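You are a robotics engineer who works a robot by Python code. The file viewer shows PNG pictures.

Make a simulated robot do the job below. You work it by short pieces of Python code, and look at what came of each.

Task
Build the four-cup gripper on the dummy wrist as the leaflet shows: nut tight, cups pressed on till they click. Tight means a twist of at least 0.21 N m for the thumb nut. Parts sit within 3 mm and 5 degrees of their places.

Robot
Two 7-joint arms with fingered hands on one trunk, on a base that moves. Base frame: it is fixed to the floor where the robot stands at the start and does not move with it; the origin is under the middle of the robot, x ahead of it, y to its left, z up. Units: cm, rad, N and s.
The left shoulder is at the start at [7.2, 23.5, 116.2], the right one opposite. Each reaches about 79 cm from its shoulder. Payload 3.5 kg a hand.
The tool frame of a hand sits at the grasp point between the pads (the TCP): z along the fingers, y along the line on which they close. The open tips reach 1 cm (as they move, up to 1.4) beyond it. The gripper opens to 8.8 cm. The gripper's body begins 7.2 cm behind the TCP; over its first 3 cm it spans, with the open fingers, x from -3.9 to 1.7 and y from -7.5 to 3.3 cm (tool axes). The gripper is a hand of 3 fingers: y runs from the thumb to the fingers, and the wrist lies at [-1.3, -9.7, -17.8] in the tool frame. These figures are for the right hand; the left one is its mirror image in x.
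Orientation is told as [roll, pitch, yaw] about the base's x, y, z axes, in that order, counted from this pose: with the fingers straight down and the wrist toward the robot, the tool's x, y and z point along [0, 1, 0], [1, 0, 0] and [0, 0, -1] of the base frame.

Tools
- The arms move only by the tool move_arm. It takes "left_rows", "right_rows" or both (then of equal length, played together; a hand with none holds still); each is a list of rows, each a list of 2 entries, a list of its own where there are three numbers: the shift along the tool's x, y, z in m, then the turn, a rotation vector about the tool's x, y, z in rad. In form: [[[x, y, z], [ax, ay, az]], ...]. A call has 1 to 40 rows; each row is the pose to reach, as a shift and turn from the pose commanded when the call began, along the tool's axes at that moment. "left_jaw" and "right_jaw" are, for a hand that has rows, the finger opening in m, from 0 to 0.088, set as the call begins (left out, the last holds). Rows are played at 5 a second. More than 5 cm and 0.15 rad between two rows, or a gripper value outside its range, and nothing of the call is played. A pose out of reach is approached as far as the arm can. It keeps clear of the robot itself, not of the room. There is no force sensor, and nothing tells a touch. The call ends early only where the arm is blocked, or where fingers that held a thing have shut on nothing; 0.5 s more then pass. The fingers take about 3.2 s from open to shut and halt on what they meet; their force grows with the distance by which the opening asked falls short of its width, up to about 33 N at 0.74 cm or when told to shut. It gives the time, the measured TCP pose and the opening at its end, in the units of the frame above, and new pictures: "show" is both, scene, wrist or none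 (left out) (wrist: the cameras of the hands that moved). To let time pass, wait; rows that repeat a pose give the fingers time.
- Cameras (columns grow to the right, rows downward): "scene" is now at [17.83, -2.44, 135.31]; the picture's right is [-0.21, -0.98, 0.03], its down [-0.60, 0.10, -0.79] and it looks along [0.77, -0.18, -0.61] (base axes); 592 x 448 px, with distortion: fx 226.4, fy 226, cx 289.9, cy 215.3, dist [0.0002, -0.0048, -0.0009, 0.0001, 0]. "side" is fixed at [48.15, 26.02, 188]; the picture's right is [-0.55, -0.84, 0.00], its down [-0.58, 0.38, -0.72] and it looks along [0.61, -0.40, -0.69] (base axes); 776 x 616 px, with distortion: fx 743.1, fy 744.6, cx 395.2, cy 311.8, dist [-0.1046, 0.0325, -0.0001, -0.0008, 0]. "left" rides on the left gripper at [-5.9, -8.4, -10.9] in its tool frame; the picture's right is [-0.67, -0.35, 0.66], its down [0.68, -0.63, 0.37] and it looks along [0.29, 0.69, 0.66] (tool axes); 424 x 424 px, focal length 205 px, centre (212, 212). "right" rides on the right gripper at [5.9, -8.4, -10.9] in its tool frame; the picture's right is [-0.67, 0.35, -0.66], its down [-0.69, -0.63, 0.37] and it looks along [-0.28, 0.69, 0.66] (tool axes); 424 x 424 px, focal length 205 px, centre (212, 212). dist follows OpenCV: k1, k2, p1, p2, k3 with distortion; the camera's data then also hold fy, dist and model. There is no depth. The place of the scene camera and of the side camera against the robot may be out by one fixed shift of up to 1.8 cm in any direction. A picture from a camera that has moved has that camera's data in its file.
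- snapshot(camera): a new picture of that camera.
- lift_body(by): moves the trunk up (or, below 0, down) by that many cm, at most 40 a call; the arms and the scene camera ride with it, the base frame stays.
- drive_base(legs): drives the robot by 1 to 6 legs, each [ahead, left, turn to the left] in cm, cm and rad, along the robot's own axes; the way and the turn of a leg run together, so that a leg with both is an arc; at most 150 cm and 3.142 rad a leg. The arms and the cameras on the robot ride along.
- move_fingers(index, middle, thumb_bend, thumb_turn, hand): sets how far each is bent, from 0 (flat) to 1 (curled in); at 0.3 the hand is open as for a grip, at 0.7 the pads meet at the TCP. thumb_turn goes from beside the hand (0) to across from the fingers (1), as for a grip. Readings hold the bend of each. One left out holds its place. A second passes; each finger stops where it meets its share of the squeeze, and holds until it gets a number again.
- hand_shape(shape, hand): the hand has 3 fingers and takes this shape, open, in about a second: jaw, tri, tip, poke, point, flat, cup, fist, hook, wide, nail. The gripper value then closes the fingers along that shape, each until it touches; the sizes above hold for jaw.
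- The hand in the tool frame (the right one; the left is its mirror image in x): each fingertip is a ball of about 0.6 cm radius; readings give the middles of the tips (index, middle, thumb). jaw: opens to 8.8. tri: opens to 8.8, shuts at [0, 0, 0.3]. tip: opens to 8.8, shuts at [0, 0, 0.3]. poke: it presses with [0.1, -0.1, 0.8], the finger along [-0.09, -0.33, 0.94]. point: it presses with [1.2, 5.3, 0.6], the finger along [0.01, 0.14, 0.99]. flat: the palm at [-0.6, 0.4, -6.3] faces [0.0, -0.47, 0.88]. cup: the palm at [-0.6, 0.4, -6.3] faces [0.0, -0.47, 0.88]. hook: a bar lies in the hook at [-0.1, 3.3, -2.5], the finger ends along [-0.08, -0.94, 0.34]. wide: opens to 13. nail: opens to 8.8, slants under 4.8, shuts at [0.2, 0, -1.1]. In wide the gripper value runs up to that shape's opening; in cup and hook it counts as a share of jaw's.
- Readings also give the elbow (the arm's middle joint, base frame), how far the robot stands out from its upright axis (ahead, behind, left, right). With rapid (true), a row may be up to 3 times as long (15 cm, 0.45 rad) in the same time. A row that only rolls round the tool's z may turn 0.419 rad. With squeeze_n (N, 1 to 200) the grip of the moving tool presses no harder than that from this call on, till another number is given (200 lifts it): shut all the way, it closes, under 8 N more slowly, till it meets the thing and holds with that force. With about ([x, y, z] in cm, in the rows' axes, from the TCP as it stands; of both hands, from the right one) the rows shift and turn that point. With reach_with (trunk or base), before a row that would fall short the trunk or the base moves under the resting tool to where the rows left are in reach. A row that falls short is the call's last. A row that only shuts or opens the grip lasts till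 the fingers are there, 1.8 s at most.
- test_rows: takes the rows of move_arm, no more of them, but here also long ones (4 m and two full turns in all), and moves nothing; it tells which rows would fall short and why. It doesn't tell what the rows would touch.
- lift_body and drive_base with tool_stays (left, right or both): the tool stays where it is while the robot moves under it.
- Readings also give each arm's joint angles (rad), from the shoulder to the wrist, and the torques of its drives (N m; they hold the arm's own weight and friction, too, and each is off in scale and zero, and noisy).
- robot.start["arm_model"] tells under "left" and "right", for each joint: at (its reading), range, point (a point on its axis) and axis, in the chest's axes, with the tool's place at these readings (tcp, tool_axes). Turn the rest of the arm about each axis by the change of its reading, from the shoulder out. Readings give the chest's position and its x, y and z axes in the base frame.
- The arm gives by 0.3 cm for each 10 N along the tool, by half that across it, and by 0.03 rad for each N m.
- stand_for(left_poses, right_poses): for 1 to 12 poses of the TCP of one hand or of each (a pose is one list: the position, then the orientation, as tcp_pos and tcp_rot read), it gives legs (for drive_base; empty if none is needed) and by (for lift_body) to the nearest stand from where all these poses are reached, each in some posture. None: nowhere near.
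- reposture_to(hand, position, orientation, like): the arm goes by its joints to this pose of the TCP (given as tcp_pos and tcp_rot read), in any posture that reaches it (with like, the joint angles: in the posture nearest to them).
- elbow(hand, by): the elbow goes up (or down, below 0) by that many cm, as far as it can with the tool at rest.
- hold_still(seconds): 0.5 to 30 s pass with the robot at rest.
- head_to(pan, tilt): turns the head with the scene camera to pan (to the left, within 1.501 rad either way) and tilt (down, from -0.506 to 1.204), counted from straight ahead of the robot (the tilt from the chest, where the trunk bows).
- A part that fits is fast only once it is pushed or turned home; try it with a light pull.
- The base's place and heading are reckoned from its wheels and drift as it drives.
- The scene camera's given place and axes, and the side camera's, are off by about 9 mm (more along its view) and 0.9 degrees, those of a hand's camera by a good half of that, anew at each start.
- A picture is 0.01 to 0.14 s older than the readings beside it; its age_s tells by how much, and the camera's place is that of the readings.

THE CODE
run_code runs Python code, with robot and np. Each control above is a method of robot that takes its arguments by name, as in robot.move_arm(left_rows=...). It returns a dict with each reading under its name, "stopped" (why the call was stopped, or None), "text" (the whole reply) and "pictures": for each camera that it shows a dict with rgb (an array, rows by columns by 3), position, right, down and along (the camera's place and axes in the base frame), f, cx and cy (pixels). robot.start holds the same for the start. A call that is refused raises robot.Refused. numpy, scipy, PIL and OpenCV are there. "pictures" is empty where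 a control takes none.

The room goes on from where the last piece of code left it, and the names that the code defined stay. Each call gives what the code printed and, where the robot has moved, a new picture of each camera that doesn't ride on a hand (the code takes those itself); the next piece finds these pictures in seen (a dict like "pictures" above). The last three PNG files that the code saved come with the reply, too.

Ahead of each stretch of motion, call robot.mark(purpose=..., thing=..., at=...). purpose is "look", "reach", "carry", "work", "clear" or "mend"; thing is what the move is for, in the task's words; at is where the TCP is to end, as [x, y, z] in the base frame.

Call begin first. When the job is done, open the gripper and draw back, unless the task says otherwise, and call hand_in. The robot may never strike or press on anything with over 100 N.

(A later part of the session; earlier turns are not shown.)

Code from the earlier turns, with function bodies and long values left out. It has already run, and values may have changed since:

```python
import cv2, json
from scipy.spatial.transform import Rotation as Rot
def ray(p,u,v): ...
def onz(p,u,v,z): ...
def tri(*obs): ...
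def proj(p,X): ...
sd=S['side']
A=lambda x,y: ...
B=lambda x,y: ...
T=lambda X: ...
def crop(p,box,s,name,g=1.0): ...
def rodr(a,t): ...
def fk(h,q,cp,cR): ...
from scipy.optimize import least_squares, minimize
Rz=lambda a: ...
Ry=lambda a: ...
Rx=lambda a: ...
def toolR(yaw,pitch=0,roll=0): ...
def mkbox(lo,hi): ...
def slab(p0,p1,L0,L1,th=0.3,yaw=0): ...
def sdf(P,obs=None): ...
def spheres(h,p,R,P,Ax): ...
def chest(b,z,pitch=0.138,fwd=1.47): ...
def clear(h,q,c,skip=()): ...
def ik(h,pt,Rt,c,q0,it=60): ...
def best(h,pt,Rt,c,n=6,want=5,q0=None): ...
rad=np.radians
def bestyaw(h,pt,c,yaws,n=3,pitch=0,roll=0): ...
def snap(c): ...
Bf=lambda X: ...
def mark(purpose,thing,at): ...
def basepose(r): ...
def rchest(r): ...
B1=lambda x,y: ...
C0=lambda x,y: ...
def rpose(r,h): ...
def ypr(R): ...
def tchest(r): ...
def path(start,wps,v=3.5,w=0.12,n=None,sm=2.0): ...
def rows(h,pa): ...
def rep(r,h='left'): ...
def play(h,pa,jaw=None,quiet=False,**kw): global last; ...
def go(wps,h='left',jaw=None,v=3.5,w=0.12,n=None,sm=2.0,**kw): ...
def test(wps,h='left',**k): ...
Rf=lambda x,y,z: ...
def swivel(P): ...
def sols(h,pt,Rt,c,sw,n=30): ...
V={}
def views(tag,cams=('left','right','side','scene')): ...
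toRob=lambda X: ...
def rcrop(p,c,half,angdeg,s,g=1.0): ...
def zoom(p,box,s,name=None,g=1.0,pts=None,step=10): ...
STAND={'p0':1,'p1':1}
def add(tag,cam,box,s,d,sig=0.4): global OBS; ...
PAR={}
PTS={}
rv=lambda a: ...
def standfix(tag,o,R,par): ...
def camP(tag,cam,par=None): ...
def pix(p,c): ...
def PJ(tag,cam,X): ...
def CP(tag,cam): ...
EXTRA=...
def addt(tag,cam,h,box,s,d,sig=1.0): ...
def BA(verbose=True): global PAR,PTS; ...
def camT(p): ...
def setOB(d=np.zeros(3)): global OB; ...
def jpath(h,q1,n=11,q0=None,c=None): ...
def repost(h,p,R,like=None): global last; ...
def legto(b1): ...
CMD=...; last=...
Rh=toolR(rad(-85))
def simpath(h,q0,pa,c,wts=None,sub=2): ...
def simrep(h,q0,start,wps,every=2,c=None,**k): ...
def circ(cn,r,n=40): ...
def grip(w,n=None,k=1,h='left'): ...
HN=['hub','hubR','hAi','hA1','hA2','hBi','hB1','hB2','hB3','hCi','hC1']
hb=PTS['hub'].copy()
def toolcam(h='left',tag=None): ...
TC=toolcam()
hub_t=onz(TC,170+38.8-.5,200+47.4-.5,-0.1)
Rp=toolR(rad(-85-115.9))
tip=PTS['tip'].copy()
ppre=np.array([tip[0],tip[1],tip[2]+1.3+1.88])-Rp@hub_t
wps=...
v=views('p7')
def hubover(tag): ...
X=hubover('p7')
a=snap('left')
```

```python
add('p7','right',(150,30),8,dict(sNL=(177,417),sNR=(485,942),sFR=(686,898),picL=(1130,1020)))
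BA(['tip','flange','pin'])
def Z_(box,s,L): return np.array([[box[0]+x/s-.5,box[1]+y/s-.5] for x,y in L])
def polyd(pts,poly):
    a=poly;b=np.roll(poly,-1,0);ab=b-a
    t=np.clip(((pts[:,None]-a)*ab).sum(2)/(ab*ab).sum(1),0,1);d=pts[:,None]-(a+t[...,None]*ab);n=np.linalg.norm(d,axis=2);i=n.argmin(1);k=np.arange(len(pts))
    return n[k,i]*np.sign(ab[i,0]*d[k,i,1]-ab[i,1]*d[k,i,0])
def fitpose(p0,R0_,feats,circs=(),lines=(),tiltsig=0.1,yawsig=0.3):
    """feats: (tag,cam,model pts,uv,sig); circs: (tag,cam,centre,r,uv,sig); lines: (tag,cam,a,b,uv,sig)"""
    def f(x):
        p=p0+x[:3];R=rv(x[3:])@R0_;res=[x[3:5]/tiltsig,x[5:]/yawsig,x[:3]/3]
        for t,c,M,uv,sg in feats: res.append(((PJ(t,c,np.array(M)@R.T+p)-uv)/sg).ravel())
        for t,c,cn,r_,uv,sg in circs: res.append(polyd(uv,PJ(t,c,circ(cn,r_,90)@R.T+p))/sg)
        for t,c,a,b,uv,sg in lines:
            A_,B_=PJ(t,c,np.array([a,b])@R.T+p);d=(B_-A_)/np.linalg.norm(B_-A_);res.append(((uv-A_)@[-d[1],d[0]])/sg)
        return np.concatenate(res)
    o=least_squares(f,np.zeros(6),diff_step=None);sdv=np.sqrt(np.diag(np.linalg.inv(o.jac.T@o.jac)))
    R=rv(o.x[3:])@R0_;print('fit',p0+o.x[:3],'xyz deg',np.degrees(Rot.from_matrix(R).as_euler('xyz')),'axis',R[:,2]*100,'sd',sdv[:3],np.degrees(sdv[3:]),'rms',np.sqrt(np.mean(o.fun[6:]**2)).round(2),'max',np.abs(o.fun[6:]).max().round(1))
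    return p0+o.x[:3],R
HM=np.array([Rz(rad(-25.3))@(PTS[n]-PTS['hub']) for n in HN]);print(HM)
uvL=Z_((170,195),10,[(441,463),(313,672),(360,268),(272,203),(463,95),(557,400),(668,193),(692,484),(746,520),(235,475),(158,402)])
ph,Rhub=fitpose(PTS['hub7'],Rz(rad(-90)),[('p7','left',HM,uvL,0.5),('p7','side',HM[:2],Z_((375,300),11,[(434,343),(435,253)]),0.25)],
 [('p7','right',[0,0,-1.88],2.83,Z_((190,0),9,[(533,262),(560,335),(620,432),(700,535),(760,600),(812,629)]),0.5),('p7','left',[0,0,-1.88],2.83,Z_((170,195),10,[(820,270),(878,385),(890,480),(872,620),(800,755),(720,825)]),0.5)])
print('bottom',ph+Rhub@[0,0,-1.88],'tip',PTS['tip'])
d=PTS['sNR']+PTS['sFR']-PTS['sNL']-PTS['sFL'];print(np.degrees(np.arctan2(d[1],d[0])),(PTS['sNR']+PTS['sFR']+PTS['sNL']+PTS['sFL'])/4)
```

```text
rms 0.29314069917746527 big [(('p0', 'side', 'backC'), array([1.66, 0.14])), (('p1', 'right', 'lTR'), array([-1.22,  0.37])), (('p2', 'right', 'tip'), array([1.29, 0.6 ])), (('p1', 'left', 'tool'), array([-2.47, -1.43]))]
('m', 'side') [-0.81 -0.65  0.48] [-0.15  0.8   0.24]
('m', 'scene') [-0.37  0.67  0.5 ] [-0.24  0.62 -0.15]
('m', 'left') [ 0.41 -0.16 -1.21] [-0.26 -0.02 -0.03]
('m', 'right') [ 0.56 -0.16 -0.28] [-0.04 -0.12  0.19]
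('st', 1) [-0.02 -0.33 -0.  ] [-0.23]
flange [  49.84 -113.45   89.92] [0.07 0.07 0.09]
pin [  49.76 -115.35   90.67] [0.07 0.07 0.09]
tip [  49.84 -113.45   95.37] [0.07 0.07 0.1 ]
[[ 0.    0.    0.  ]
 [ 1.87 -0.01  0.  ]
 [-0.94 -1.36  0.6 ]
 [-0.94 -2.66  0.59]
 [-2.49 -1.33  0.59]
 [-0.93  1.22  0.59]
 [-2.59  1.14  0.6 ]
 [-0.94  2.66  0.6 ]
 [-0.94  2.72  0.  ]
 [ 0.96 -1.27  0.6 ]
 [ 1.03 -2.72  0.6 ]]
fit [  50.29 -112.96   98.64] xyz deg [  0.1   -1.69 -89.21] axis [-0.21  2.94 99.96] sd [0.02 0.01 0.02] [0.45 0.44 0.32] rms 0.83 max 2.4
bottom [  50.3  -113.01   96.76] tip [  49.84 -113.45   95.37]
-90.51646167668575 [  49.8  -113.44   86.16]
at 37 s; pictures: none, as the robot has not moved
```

```python
def retarget(p_obj,R_obj,p_new,R_new,h='left',ref=None):
    """command pose that moves a held thing from its measured pose to a new one"""
    p,R=ref or CMD[h];Q=R_new@R_obj.T
    return np.array(p_new)+Q@(p-p_obj),Q@R
tip=PTS['tip'].copy();fl=PTS['flange'].copy()
Rt=Rx(rad(-0.3))@Rz(rad(-90.7))
tg=retarget(ph,Rhub,[tip[0],tip[1],tip[2]+1.88+0.15],Rt);print(tg[0],ypr(tg[1]))
go([tg],v=0.6)
v=views('p8');STAND['p8']=2
def hubpts(p,R): return np.vstack([circ([0,0,0],2.83),circ([0,0,-1.88],2.83),HM])@R.T+p
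X=np.vstack([hubpts([tip[0],tip[1],tip[2]+2.03],Rt)]+[PTS[n] for n in ['tip','flange','pin','sFL','sFR','sNL','sNR']])
zoom(v['left'],(170,190,350,345),6,'a.png',1.4,PJ('p8','left',X))
zoom(v['right'],(190,0,320,130),9,'b.png',1.4,PJ('p7','right',X))
zoom(v['side'],(375,300,455,410),11,'c.png',1.4,PJ('p8','side',X))
```

```text
[  49.74 -114.2    97.09] [157.61  -0.6   -1.26]
left t 38.4 stop None pos [  49.73 -114.27   97.1 ] ypr [157.46  -0.63  -1.03] err [-0.   -0.07  0.01] open 4.56 bend [0.46, 0.49, 0.53, 1.0]
   q [ 0.87  1.71 -1.48  2.38 -1.43  1.05  1.19] elbow [  72.69 -100.95  131.86] chestz 127.33 clear (9.3, 'leaf', 0) tq [4.8, 7.2, 3.53, 1.92, 0.31, 0.18, 0.09]
at 38 s; pictures: scene, side, a.png, b.png, c.png
```

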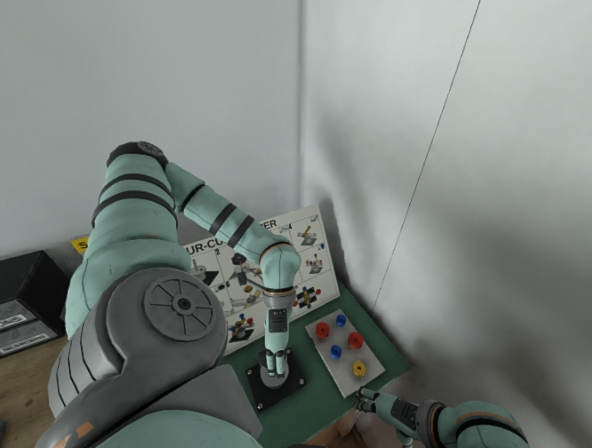

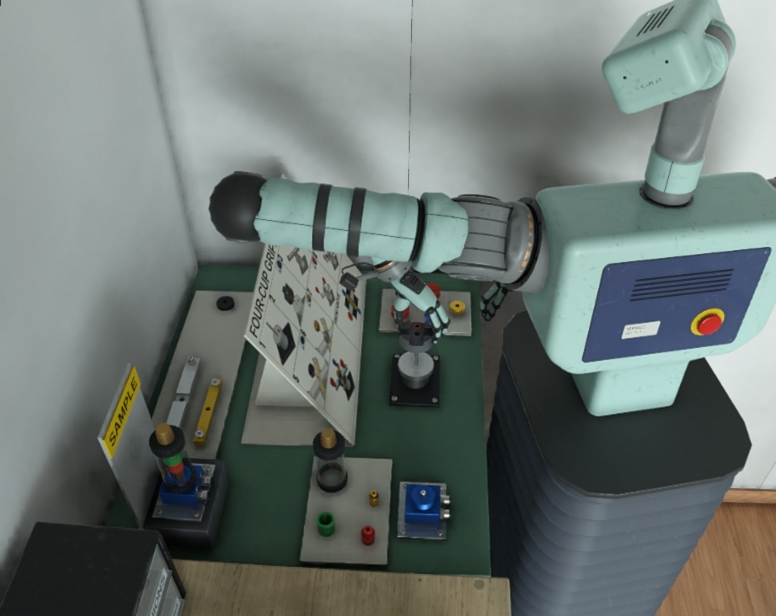

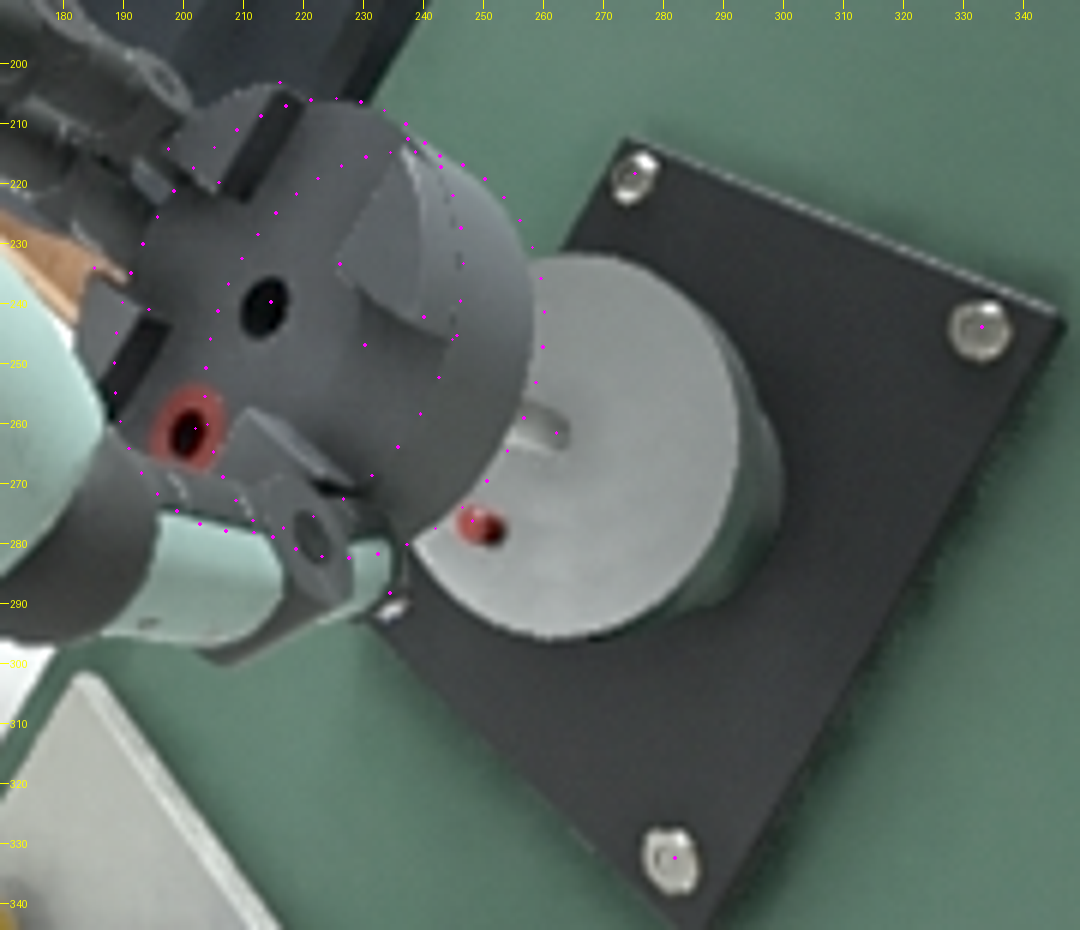

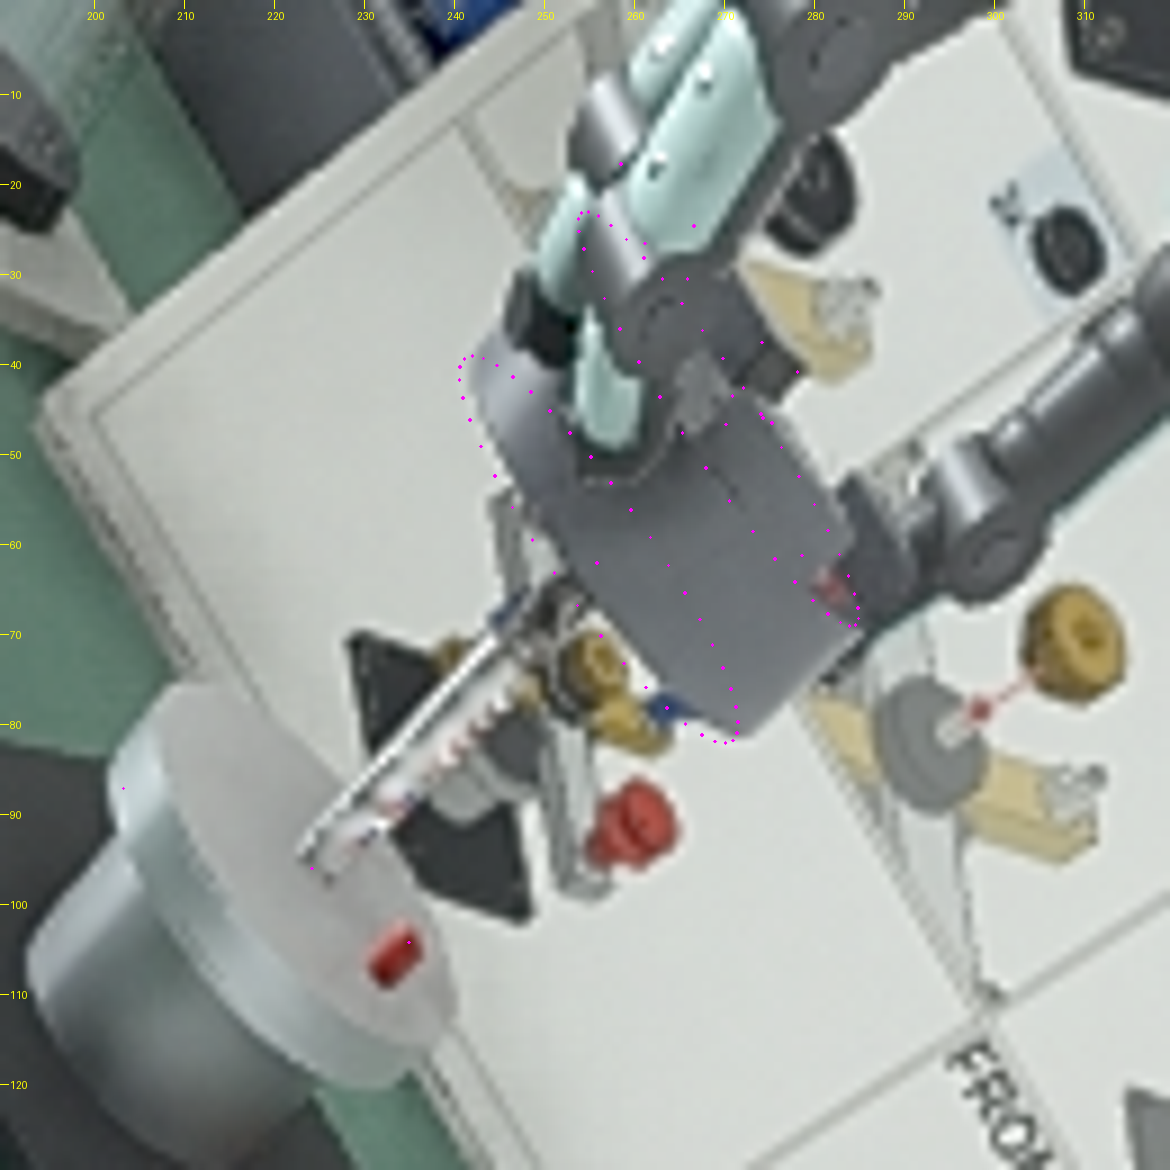

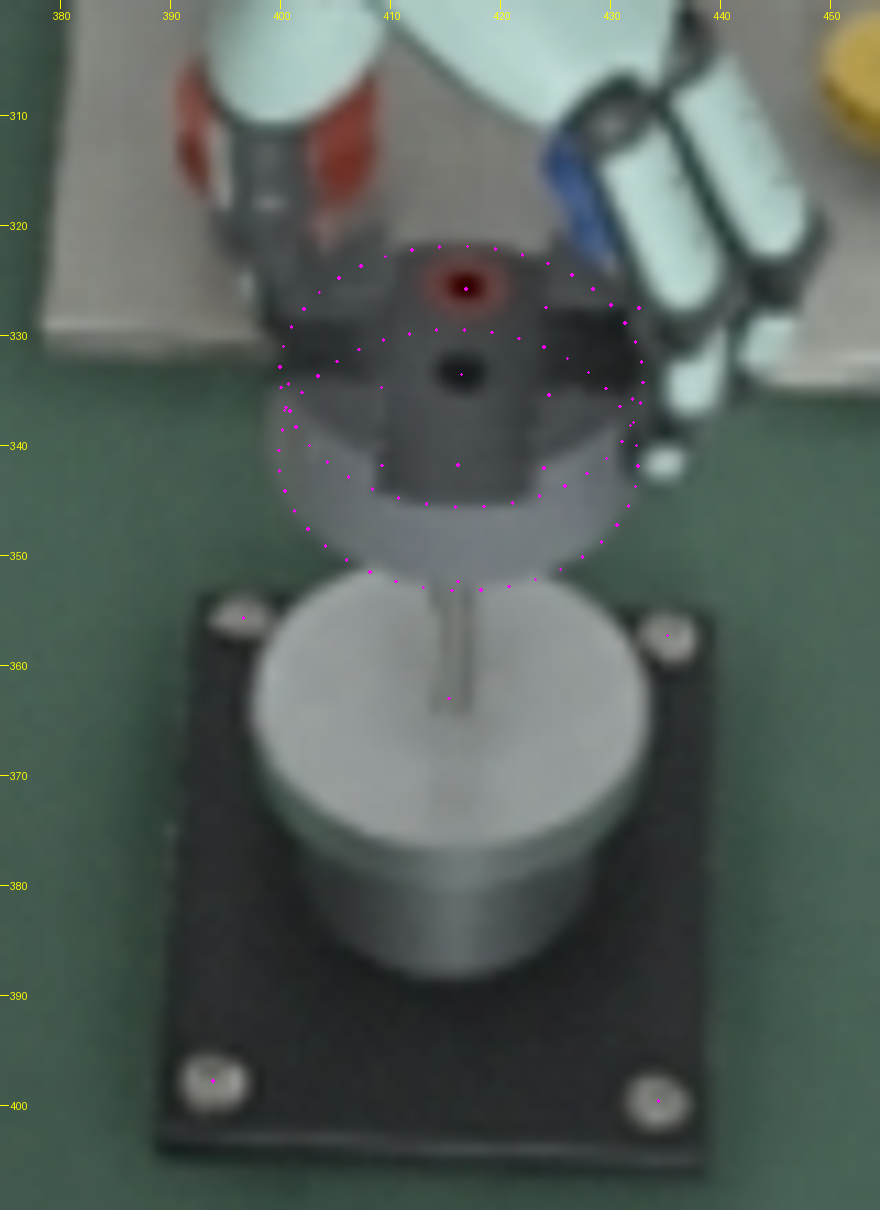

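```python
def shift(tag0,img,c,hw=9,cam='left',rng=10):
    g=lambda a:cv2.resize(cv2.cvtColor(a,cv2.COLOR_RGB2GRAY).astype(np.float32),None,fx=4,fy=4,interpolation=cv2.INTER_CUBIC)
    u,v_=int(c[0]),int(c[1]);t=g(V[tag0][cam]['rgb'][v_-hw:v_+hw,u-hw:u+hw]);s_=g(img['rgb'][v_-hw-rng:v_+hw+rng,u-hw-rng:u+hw+rng])
    m=cv2.matchTemplate(s_,t,cv2.TM_CCOEFF_NORMED);_,mx,_,loc=cv2.minMaxLoc(m);return np.array(loc)/4-rng,round(mx,2)
def dz(d,v=0.6,**k): return go([(CMD['left'][0]+(d if np.ndim(d) else [0,0,d]),None)],v=v,**k)
dz([0,0.02,-1.2],0.5)
s_,m=shift('p8',snap('left'),(201,260));print(s_,m)
if np.linalg.norm(s_)<2.5 and not last['stopped']:
    dz(-3.5,1.0);print(shift('p8',snap('left'),(201,260)))
v=views('p9');STAND['p9']=2
zz=CMD['left'][0][2]-97.09+tip[2]+2.13
X=np.vstack([hubpts([tip[0],tip[1],zz],Rt)]+[PTS[n] for n in ['tip','flange','pin','sFL','sFR','sNL','sNR']])
zoom(v['left'],(170,170,350,345),6,'a.png',1.4,PJ('p9','left',X))
zoom(v['right'],(190,0,320,130),9,'b.png',1.4,PJ('p7','right',X))
zoom(v['side'],(375,300,455,410),11,'c.png',1.4,PJ('p8','side',X))
```

```text
left t 40.3 stop None pos [  49.87 -114.24   95.9 ] ypr [157.46  -0.63  -1.03] err [ 0.14 -0.06  0.01] open 4.53 bend [0.45, 0.49, 0.53, 0.99]
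   q [ 0.85  1.68 -1.49  2.36 -1.44  1.02  1.19] elbow [  72.38 -101.33  131.05] chestz 127.33 clear (8.6, 'leaf', 0) tq [5.08, 6.75, 3.52, 1.16, 0.1, -0.03, 0.01]
[ 0.25 -0.25] 0.98
left t 41.7 stop None pos [  49.69 -114.1    92.57] ypr [157.46  -0.63  -1.03] err [-0.04  0.08  0.18] open 4.55 bend [0.45, 0.48, 0.54, 0.99]
   q [ 0.79  1.59 -1.52  2.29 -1.49  0.96  1.2 ] elbow [  72.74 -102.81  128.56] chestz 127.33 clear (6.9, 'leaf', 0) tq [5.48, 6.99, 3.31, 1.83, 0.26, 0.1, 0.11]
(array([ 0.25, -0.5 ]), 0.96)
at 42 s; pictures: scene, side, a.png, b.png, c.png
```

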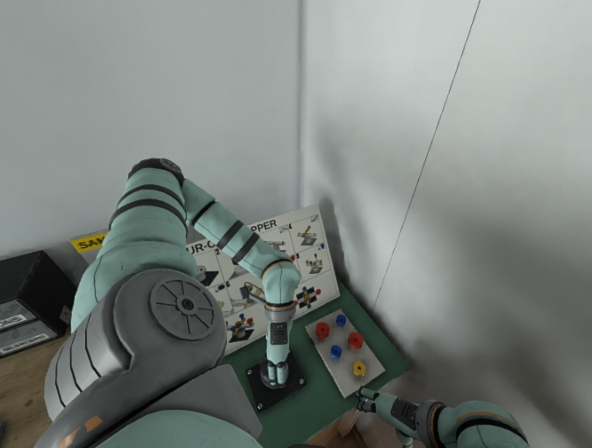

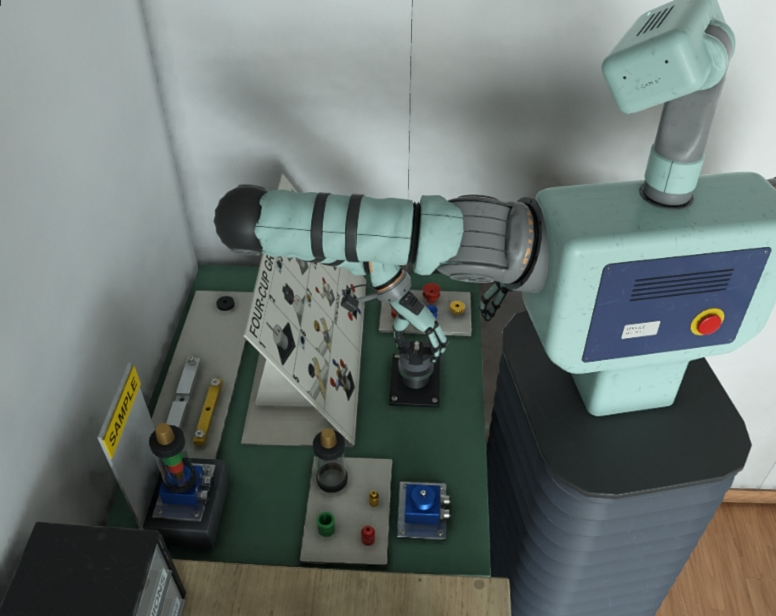

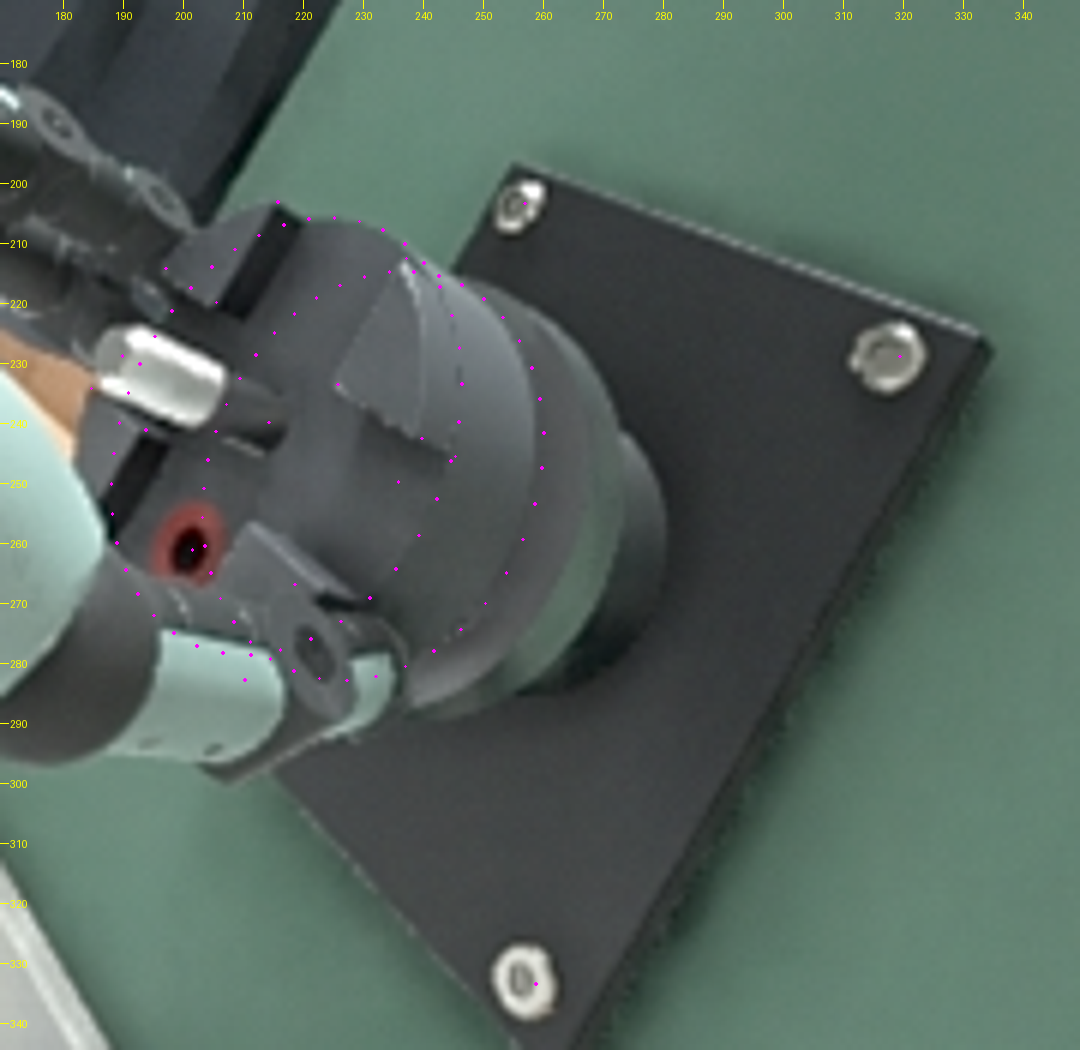

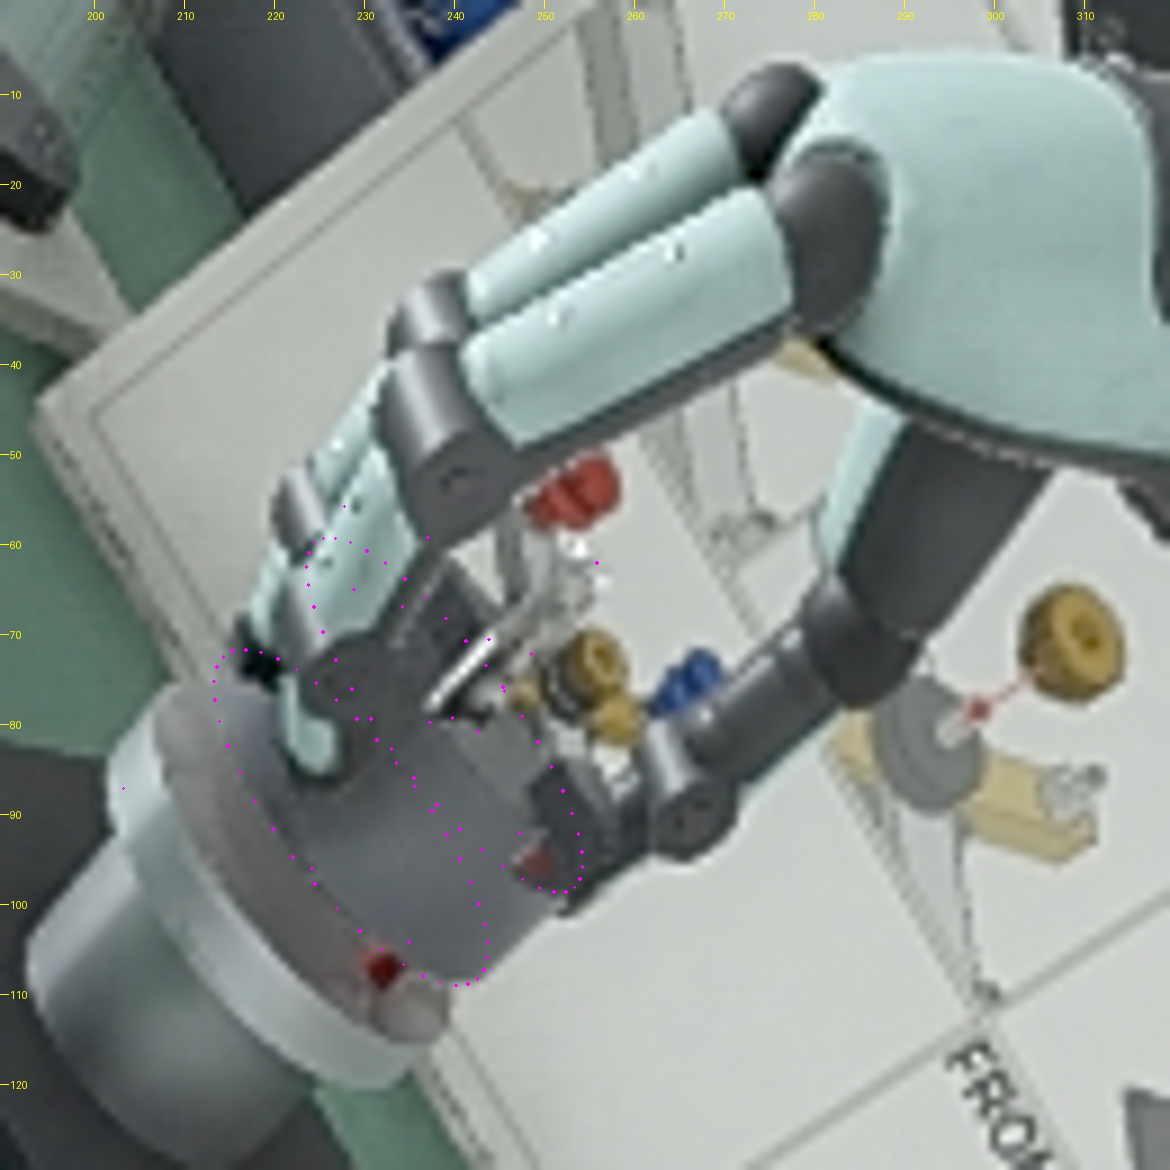

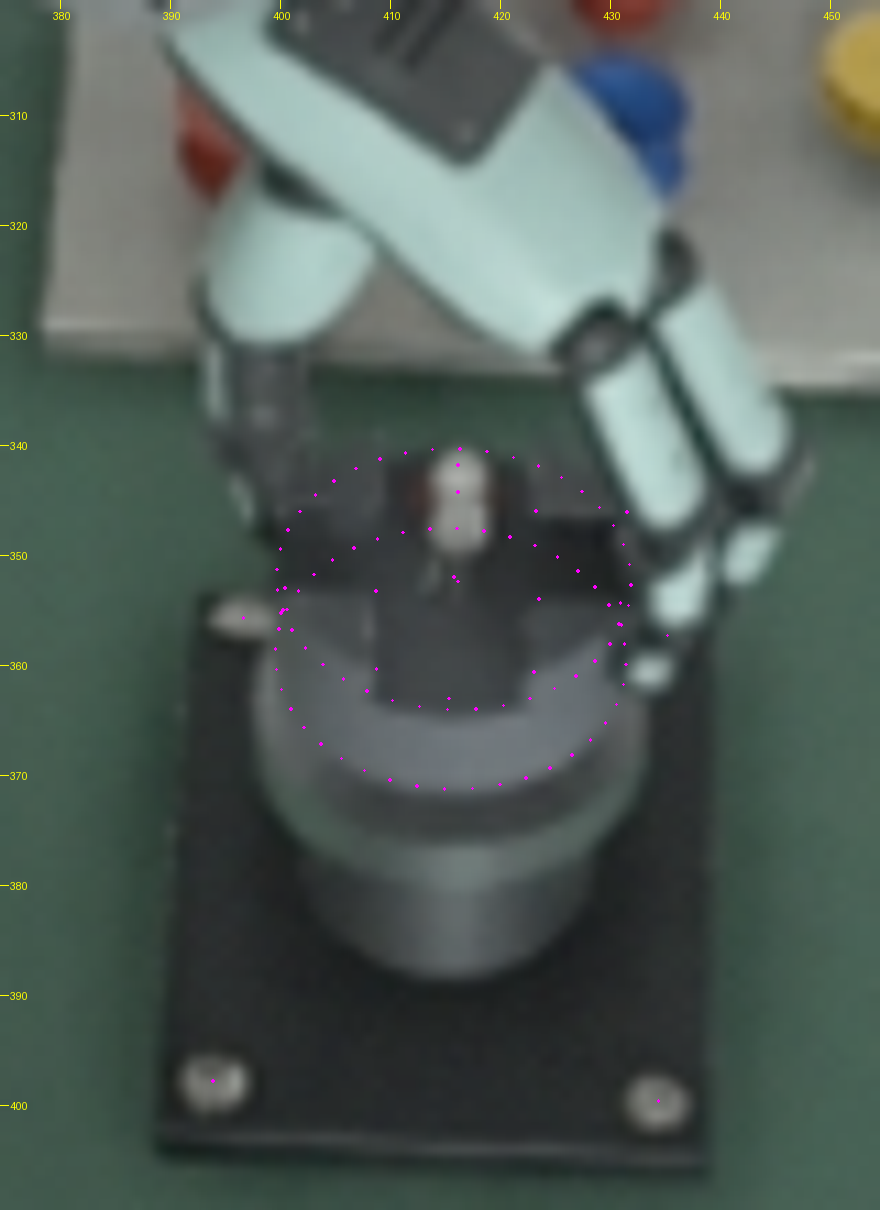

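```python
dz(-1.02,0.4);print(shift('p8',snap('left'),(201,260)))
v=views('p10');STAND['p10']=2
X=np.vstack([hubpts([tip[0],tip[1],fl[2]+1.88],Rt)]+[PTS[n] for n in ['tip','sFL','sFR','sNL','sNR']])
zoom(v['left'],(170,170,350,345),6,'a.png',1.4,PJ('p10','left',X))
zoom(v['right'],(190,20,300,140),9,'b.png',1.4,PJ('p7','right',X))
```

```text
left t 43.2 stop None pos [  49.64 -114.05   91.41] ypr [157.46  -0.63  -1.03] err [-0.09  0.13  0.04] open 4.55 bend [0.45, 0.49, 0.54, 0.99]
   q [ 0.78  1.57 -1.52  2.26 -1.5   0.95  1.2 ] elbow [  72.78 -103.24  127.55] chestz 127.33 clear (6.4, 'leaf', 0) tq [5.56, 6.97, 3.27, 1.51, 0.1, 0.01, 0.04]
(array([ 0.25, -0.25]), 0.97)
at 43 s; pictures: scene, side, a.png, b.png
```

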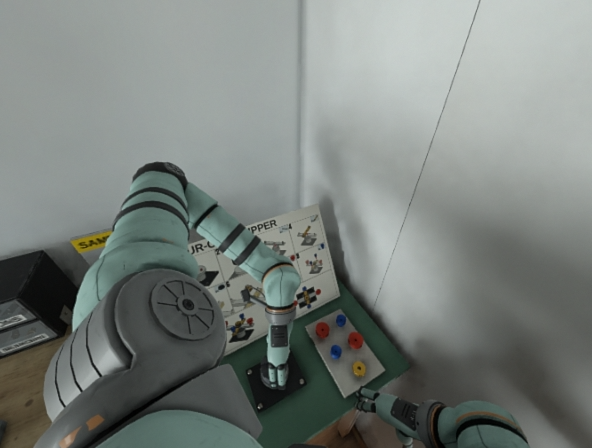

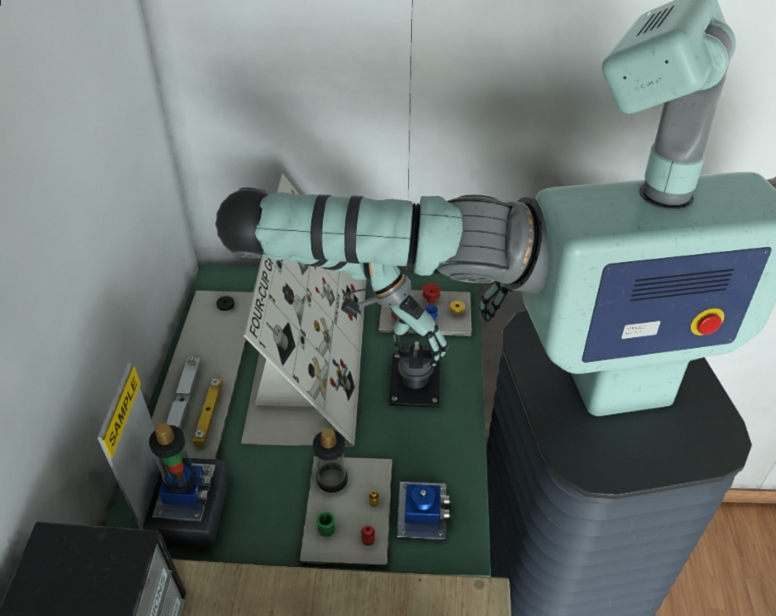

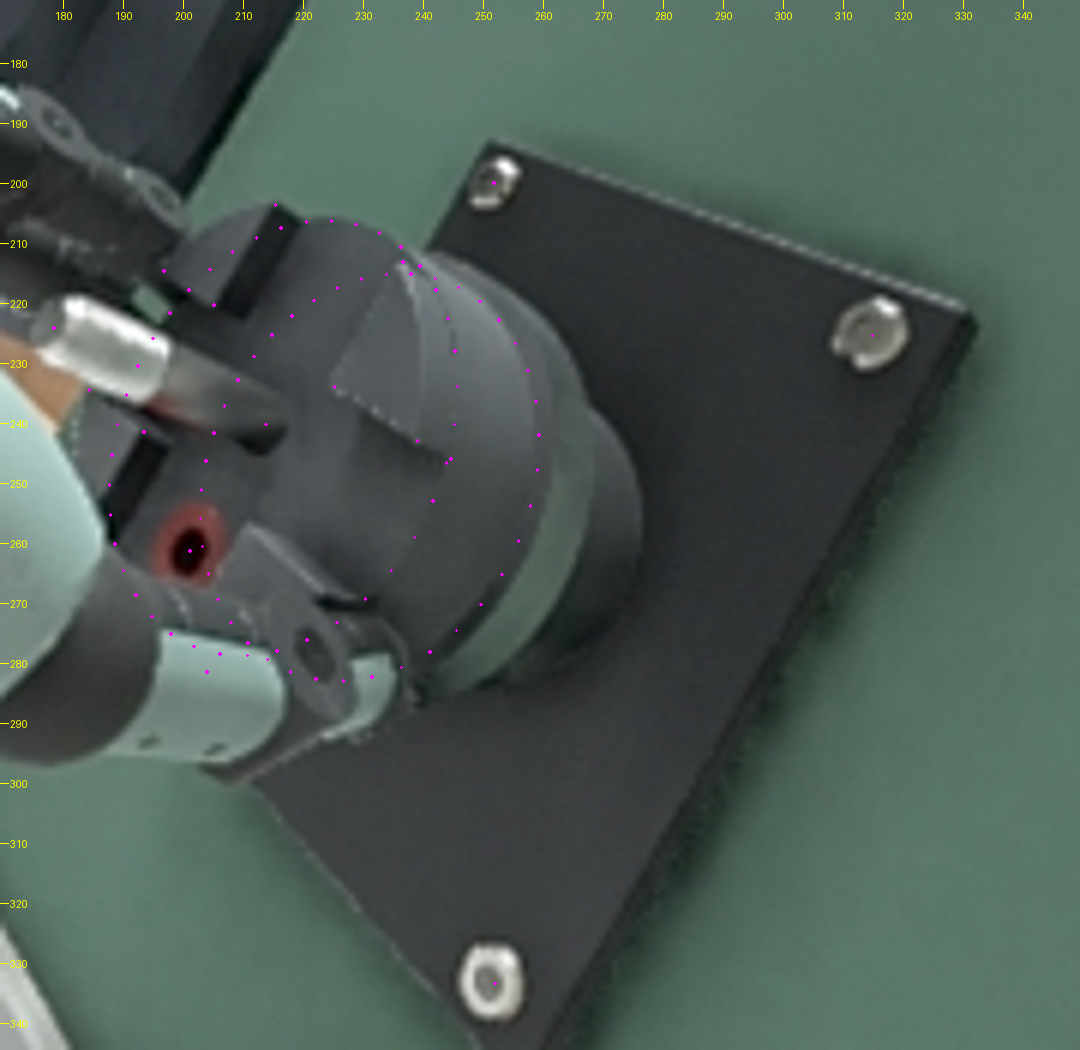

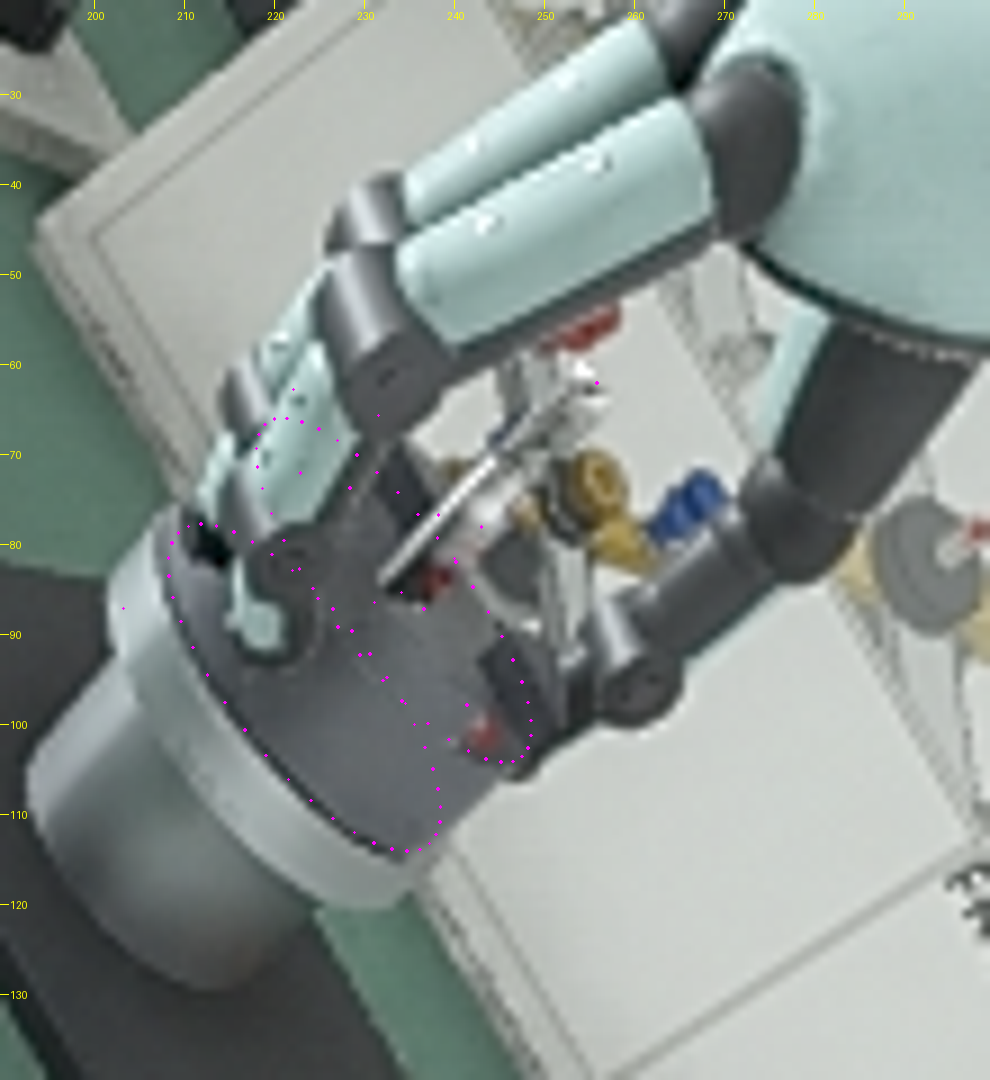

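```python
zoom(V['p1']['scene'],(95,195,245,290),8,'a.png',1.3)
zoom(sd,(90,345,250,500),8,'b.png',1.4)
zoom(V['p10']['side'],(160,345,235,455),12,'c.png',1.4)
```

```text
at 43 s; pictures: a.png, b.png, c.png
```

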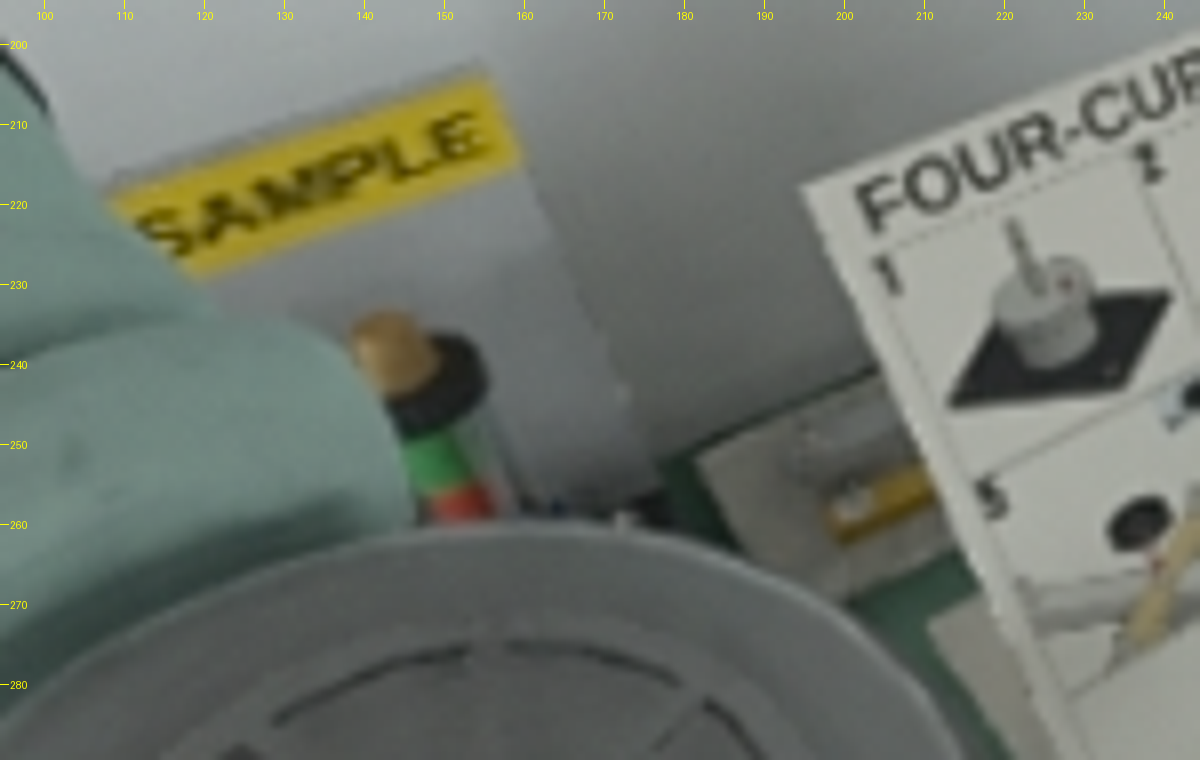

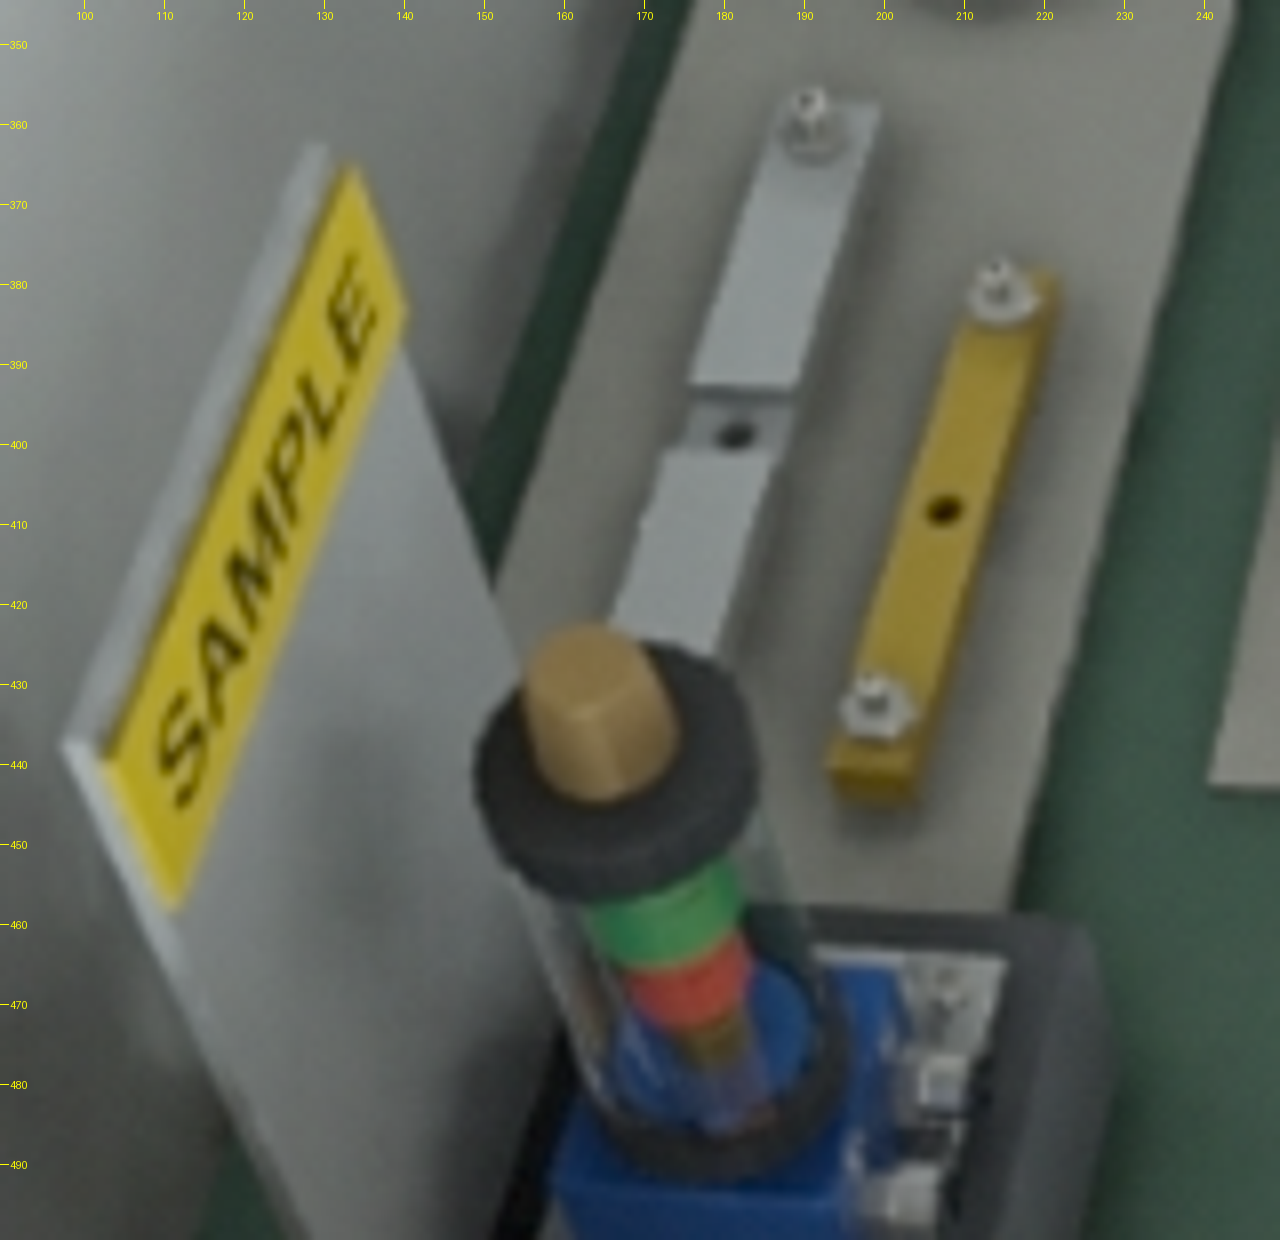

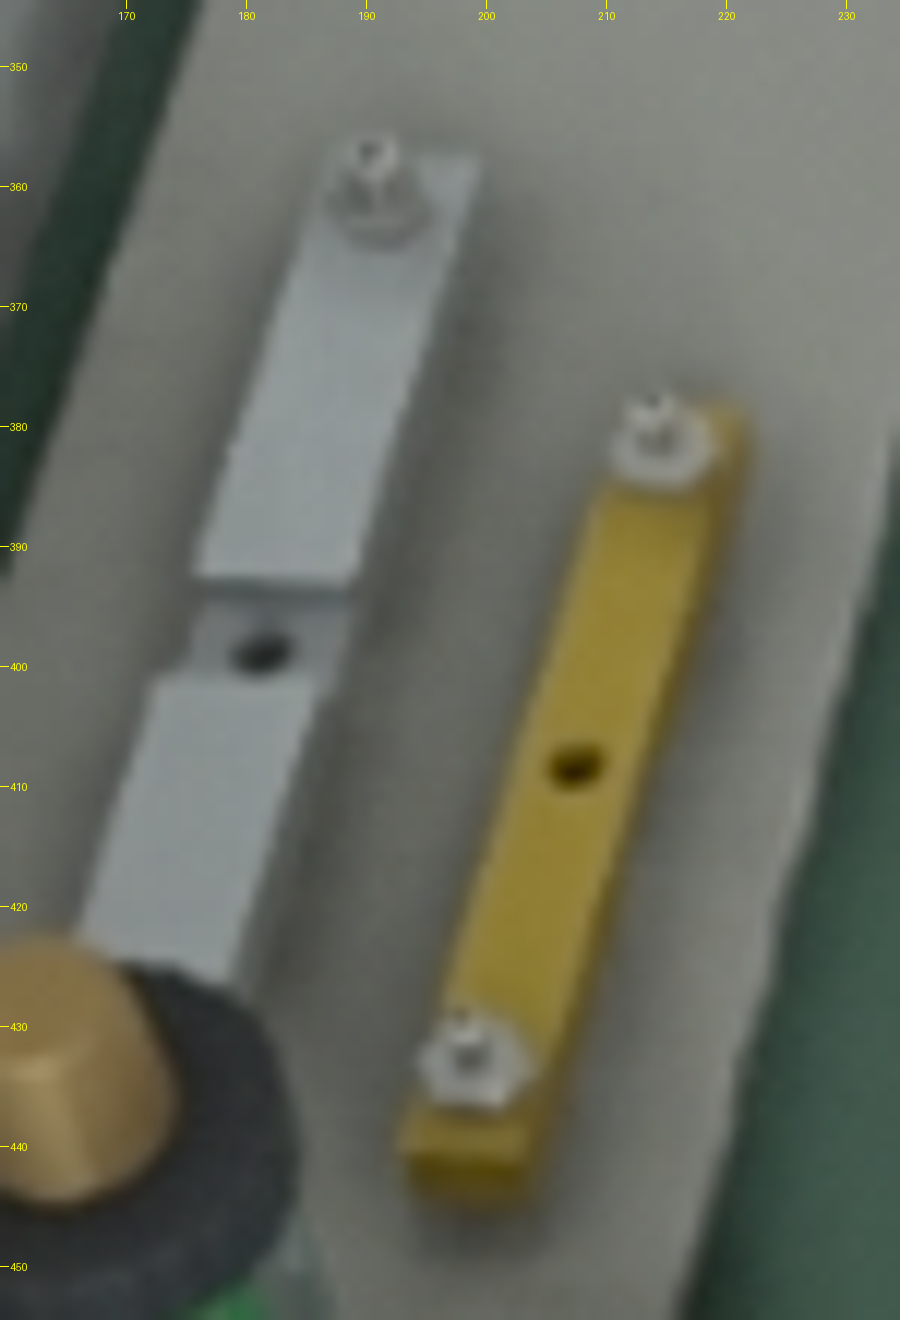

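```python
sdc=CP('p0','side');scc=CP('p1','scene')
zs=lambda x,y:(sdc,*Z_((90,345),8,[(x,y)])[0]);zc=lambda x,y:(scc,*Z_((95,195),8,[(x,y)])[0]);z2=lambda x,y:(sdc,*Z_((160,345),12,[(x,y)])[0])
print('sign TR',tri(zs(351,163),zc(486,76)),'BR',tri(zs(409,310),zc(525,162)))
print('sample top',tri(zs(588,668),zc(384,338)))
print('lTL',PTS['lTL'],PTS['lBL'],PTS['silvR'],PTS['goldR'],PTS['mFR'],PTS['backC'])
l4=CP('p4','left');l3=CP('p3','left')
print('silver top corner',tri(z2(481,155),(l4,776/2.5-.5,908/2.5-.5),(l3,*Z_((240,190),6,[(672,949)])[0])), tri((l4,717/2.5-.5,932/2.5-.5),(l3,*Z_((240,190),6,[(587,985)])[0])))
for n,xy,z in [('notch1',(194,577),87.1),('notch2',(358,580),87.1),('notch3',(152,680),87.1),('notch4',(318,680),87.1),('hole',(262,654),86.5),('ghole',(575,767),87.1),('gL',(462,1015),88.65),('gR',(652,402),88.65),('gc1',(400,1148),87.1),('gc2',(527,1154),87.1),('gb',(528,1206),85.88)]:
    print(n,onz(*z2(*xy),z))
```

```text
sign TR (array([ 89.35, -91.51, 111.48]), [0.03, 0.03]) BR (array([ 89.25, -91.54, 107.57]), [0.05, 0.05])
sample top (array([ 84.59, -85.09, 105.61]), [0.12, 0.12])
lTL [ 74.84 -98.07 111.5 ] [ 59.68 -98.48  85.76] [  90.94 -114.06   88.61] [  85.53 -109.29   88.6 ] [  95.56 -135.12   85.89] [  96.97 -144.24   84.72]
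silver top corner (array([  89.75, -115.33,   87.17]), [0.03, 0.07, 0.05]) (array([  92.18, -115.34,   86.94]), [0.02, 0.02])
notch1 [  92.15 -106.8    87.1 ]
notch2 [  89.69 -106.88   87.1 ]
notch3 [  92.28 -104.83   87.1 ]
notch4 [  89.83 -104.97   87.1 ]
hole [  91.02 -105.89   86.5 ]
ghole [  85.68 -103.57   87.1 ]
gL [ 85.76 -97.91  88.65]
gR [  85.51 -109.23   88.65]
gc1 [ 86.66 -96.72  87.1 ]
gc2 [ 84.85 -96.72  87.1 ]
gb [ 85.05 -96.71  85.88]
at 43 s; pictures: none, as the robot has not moved
```

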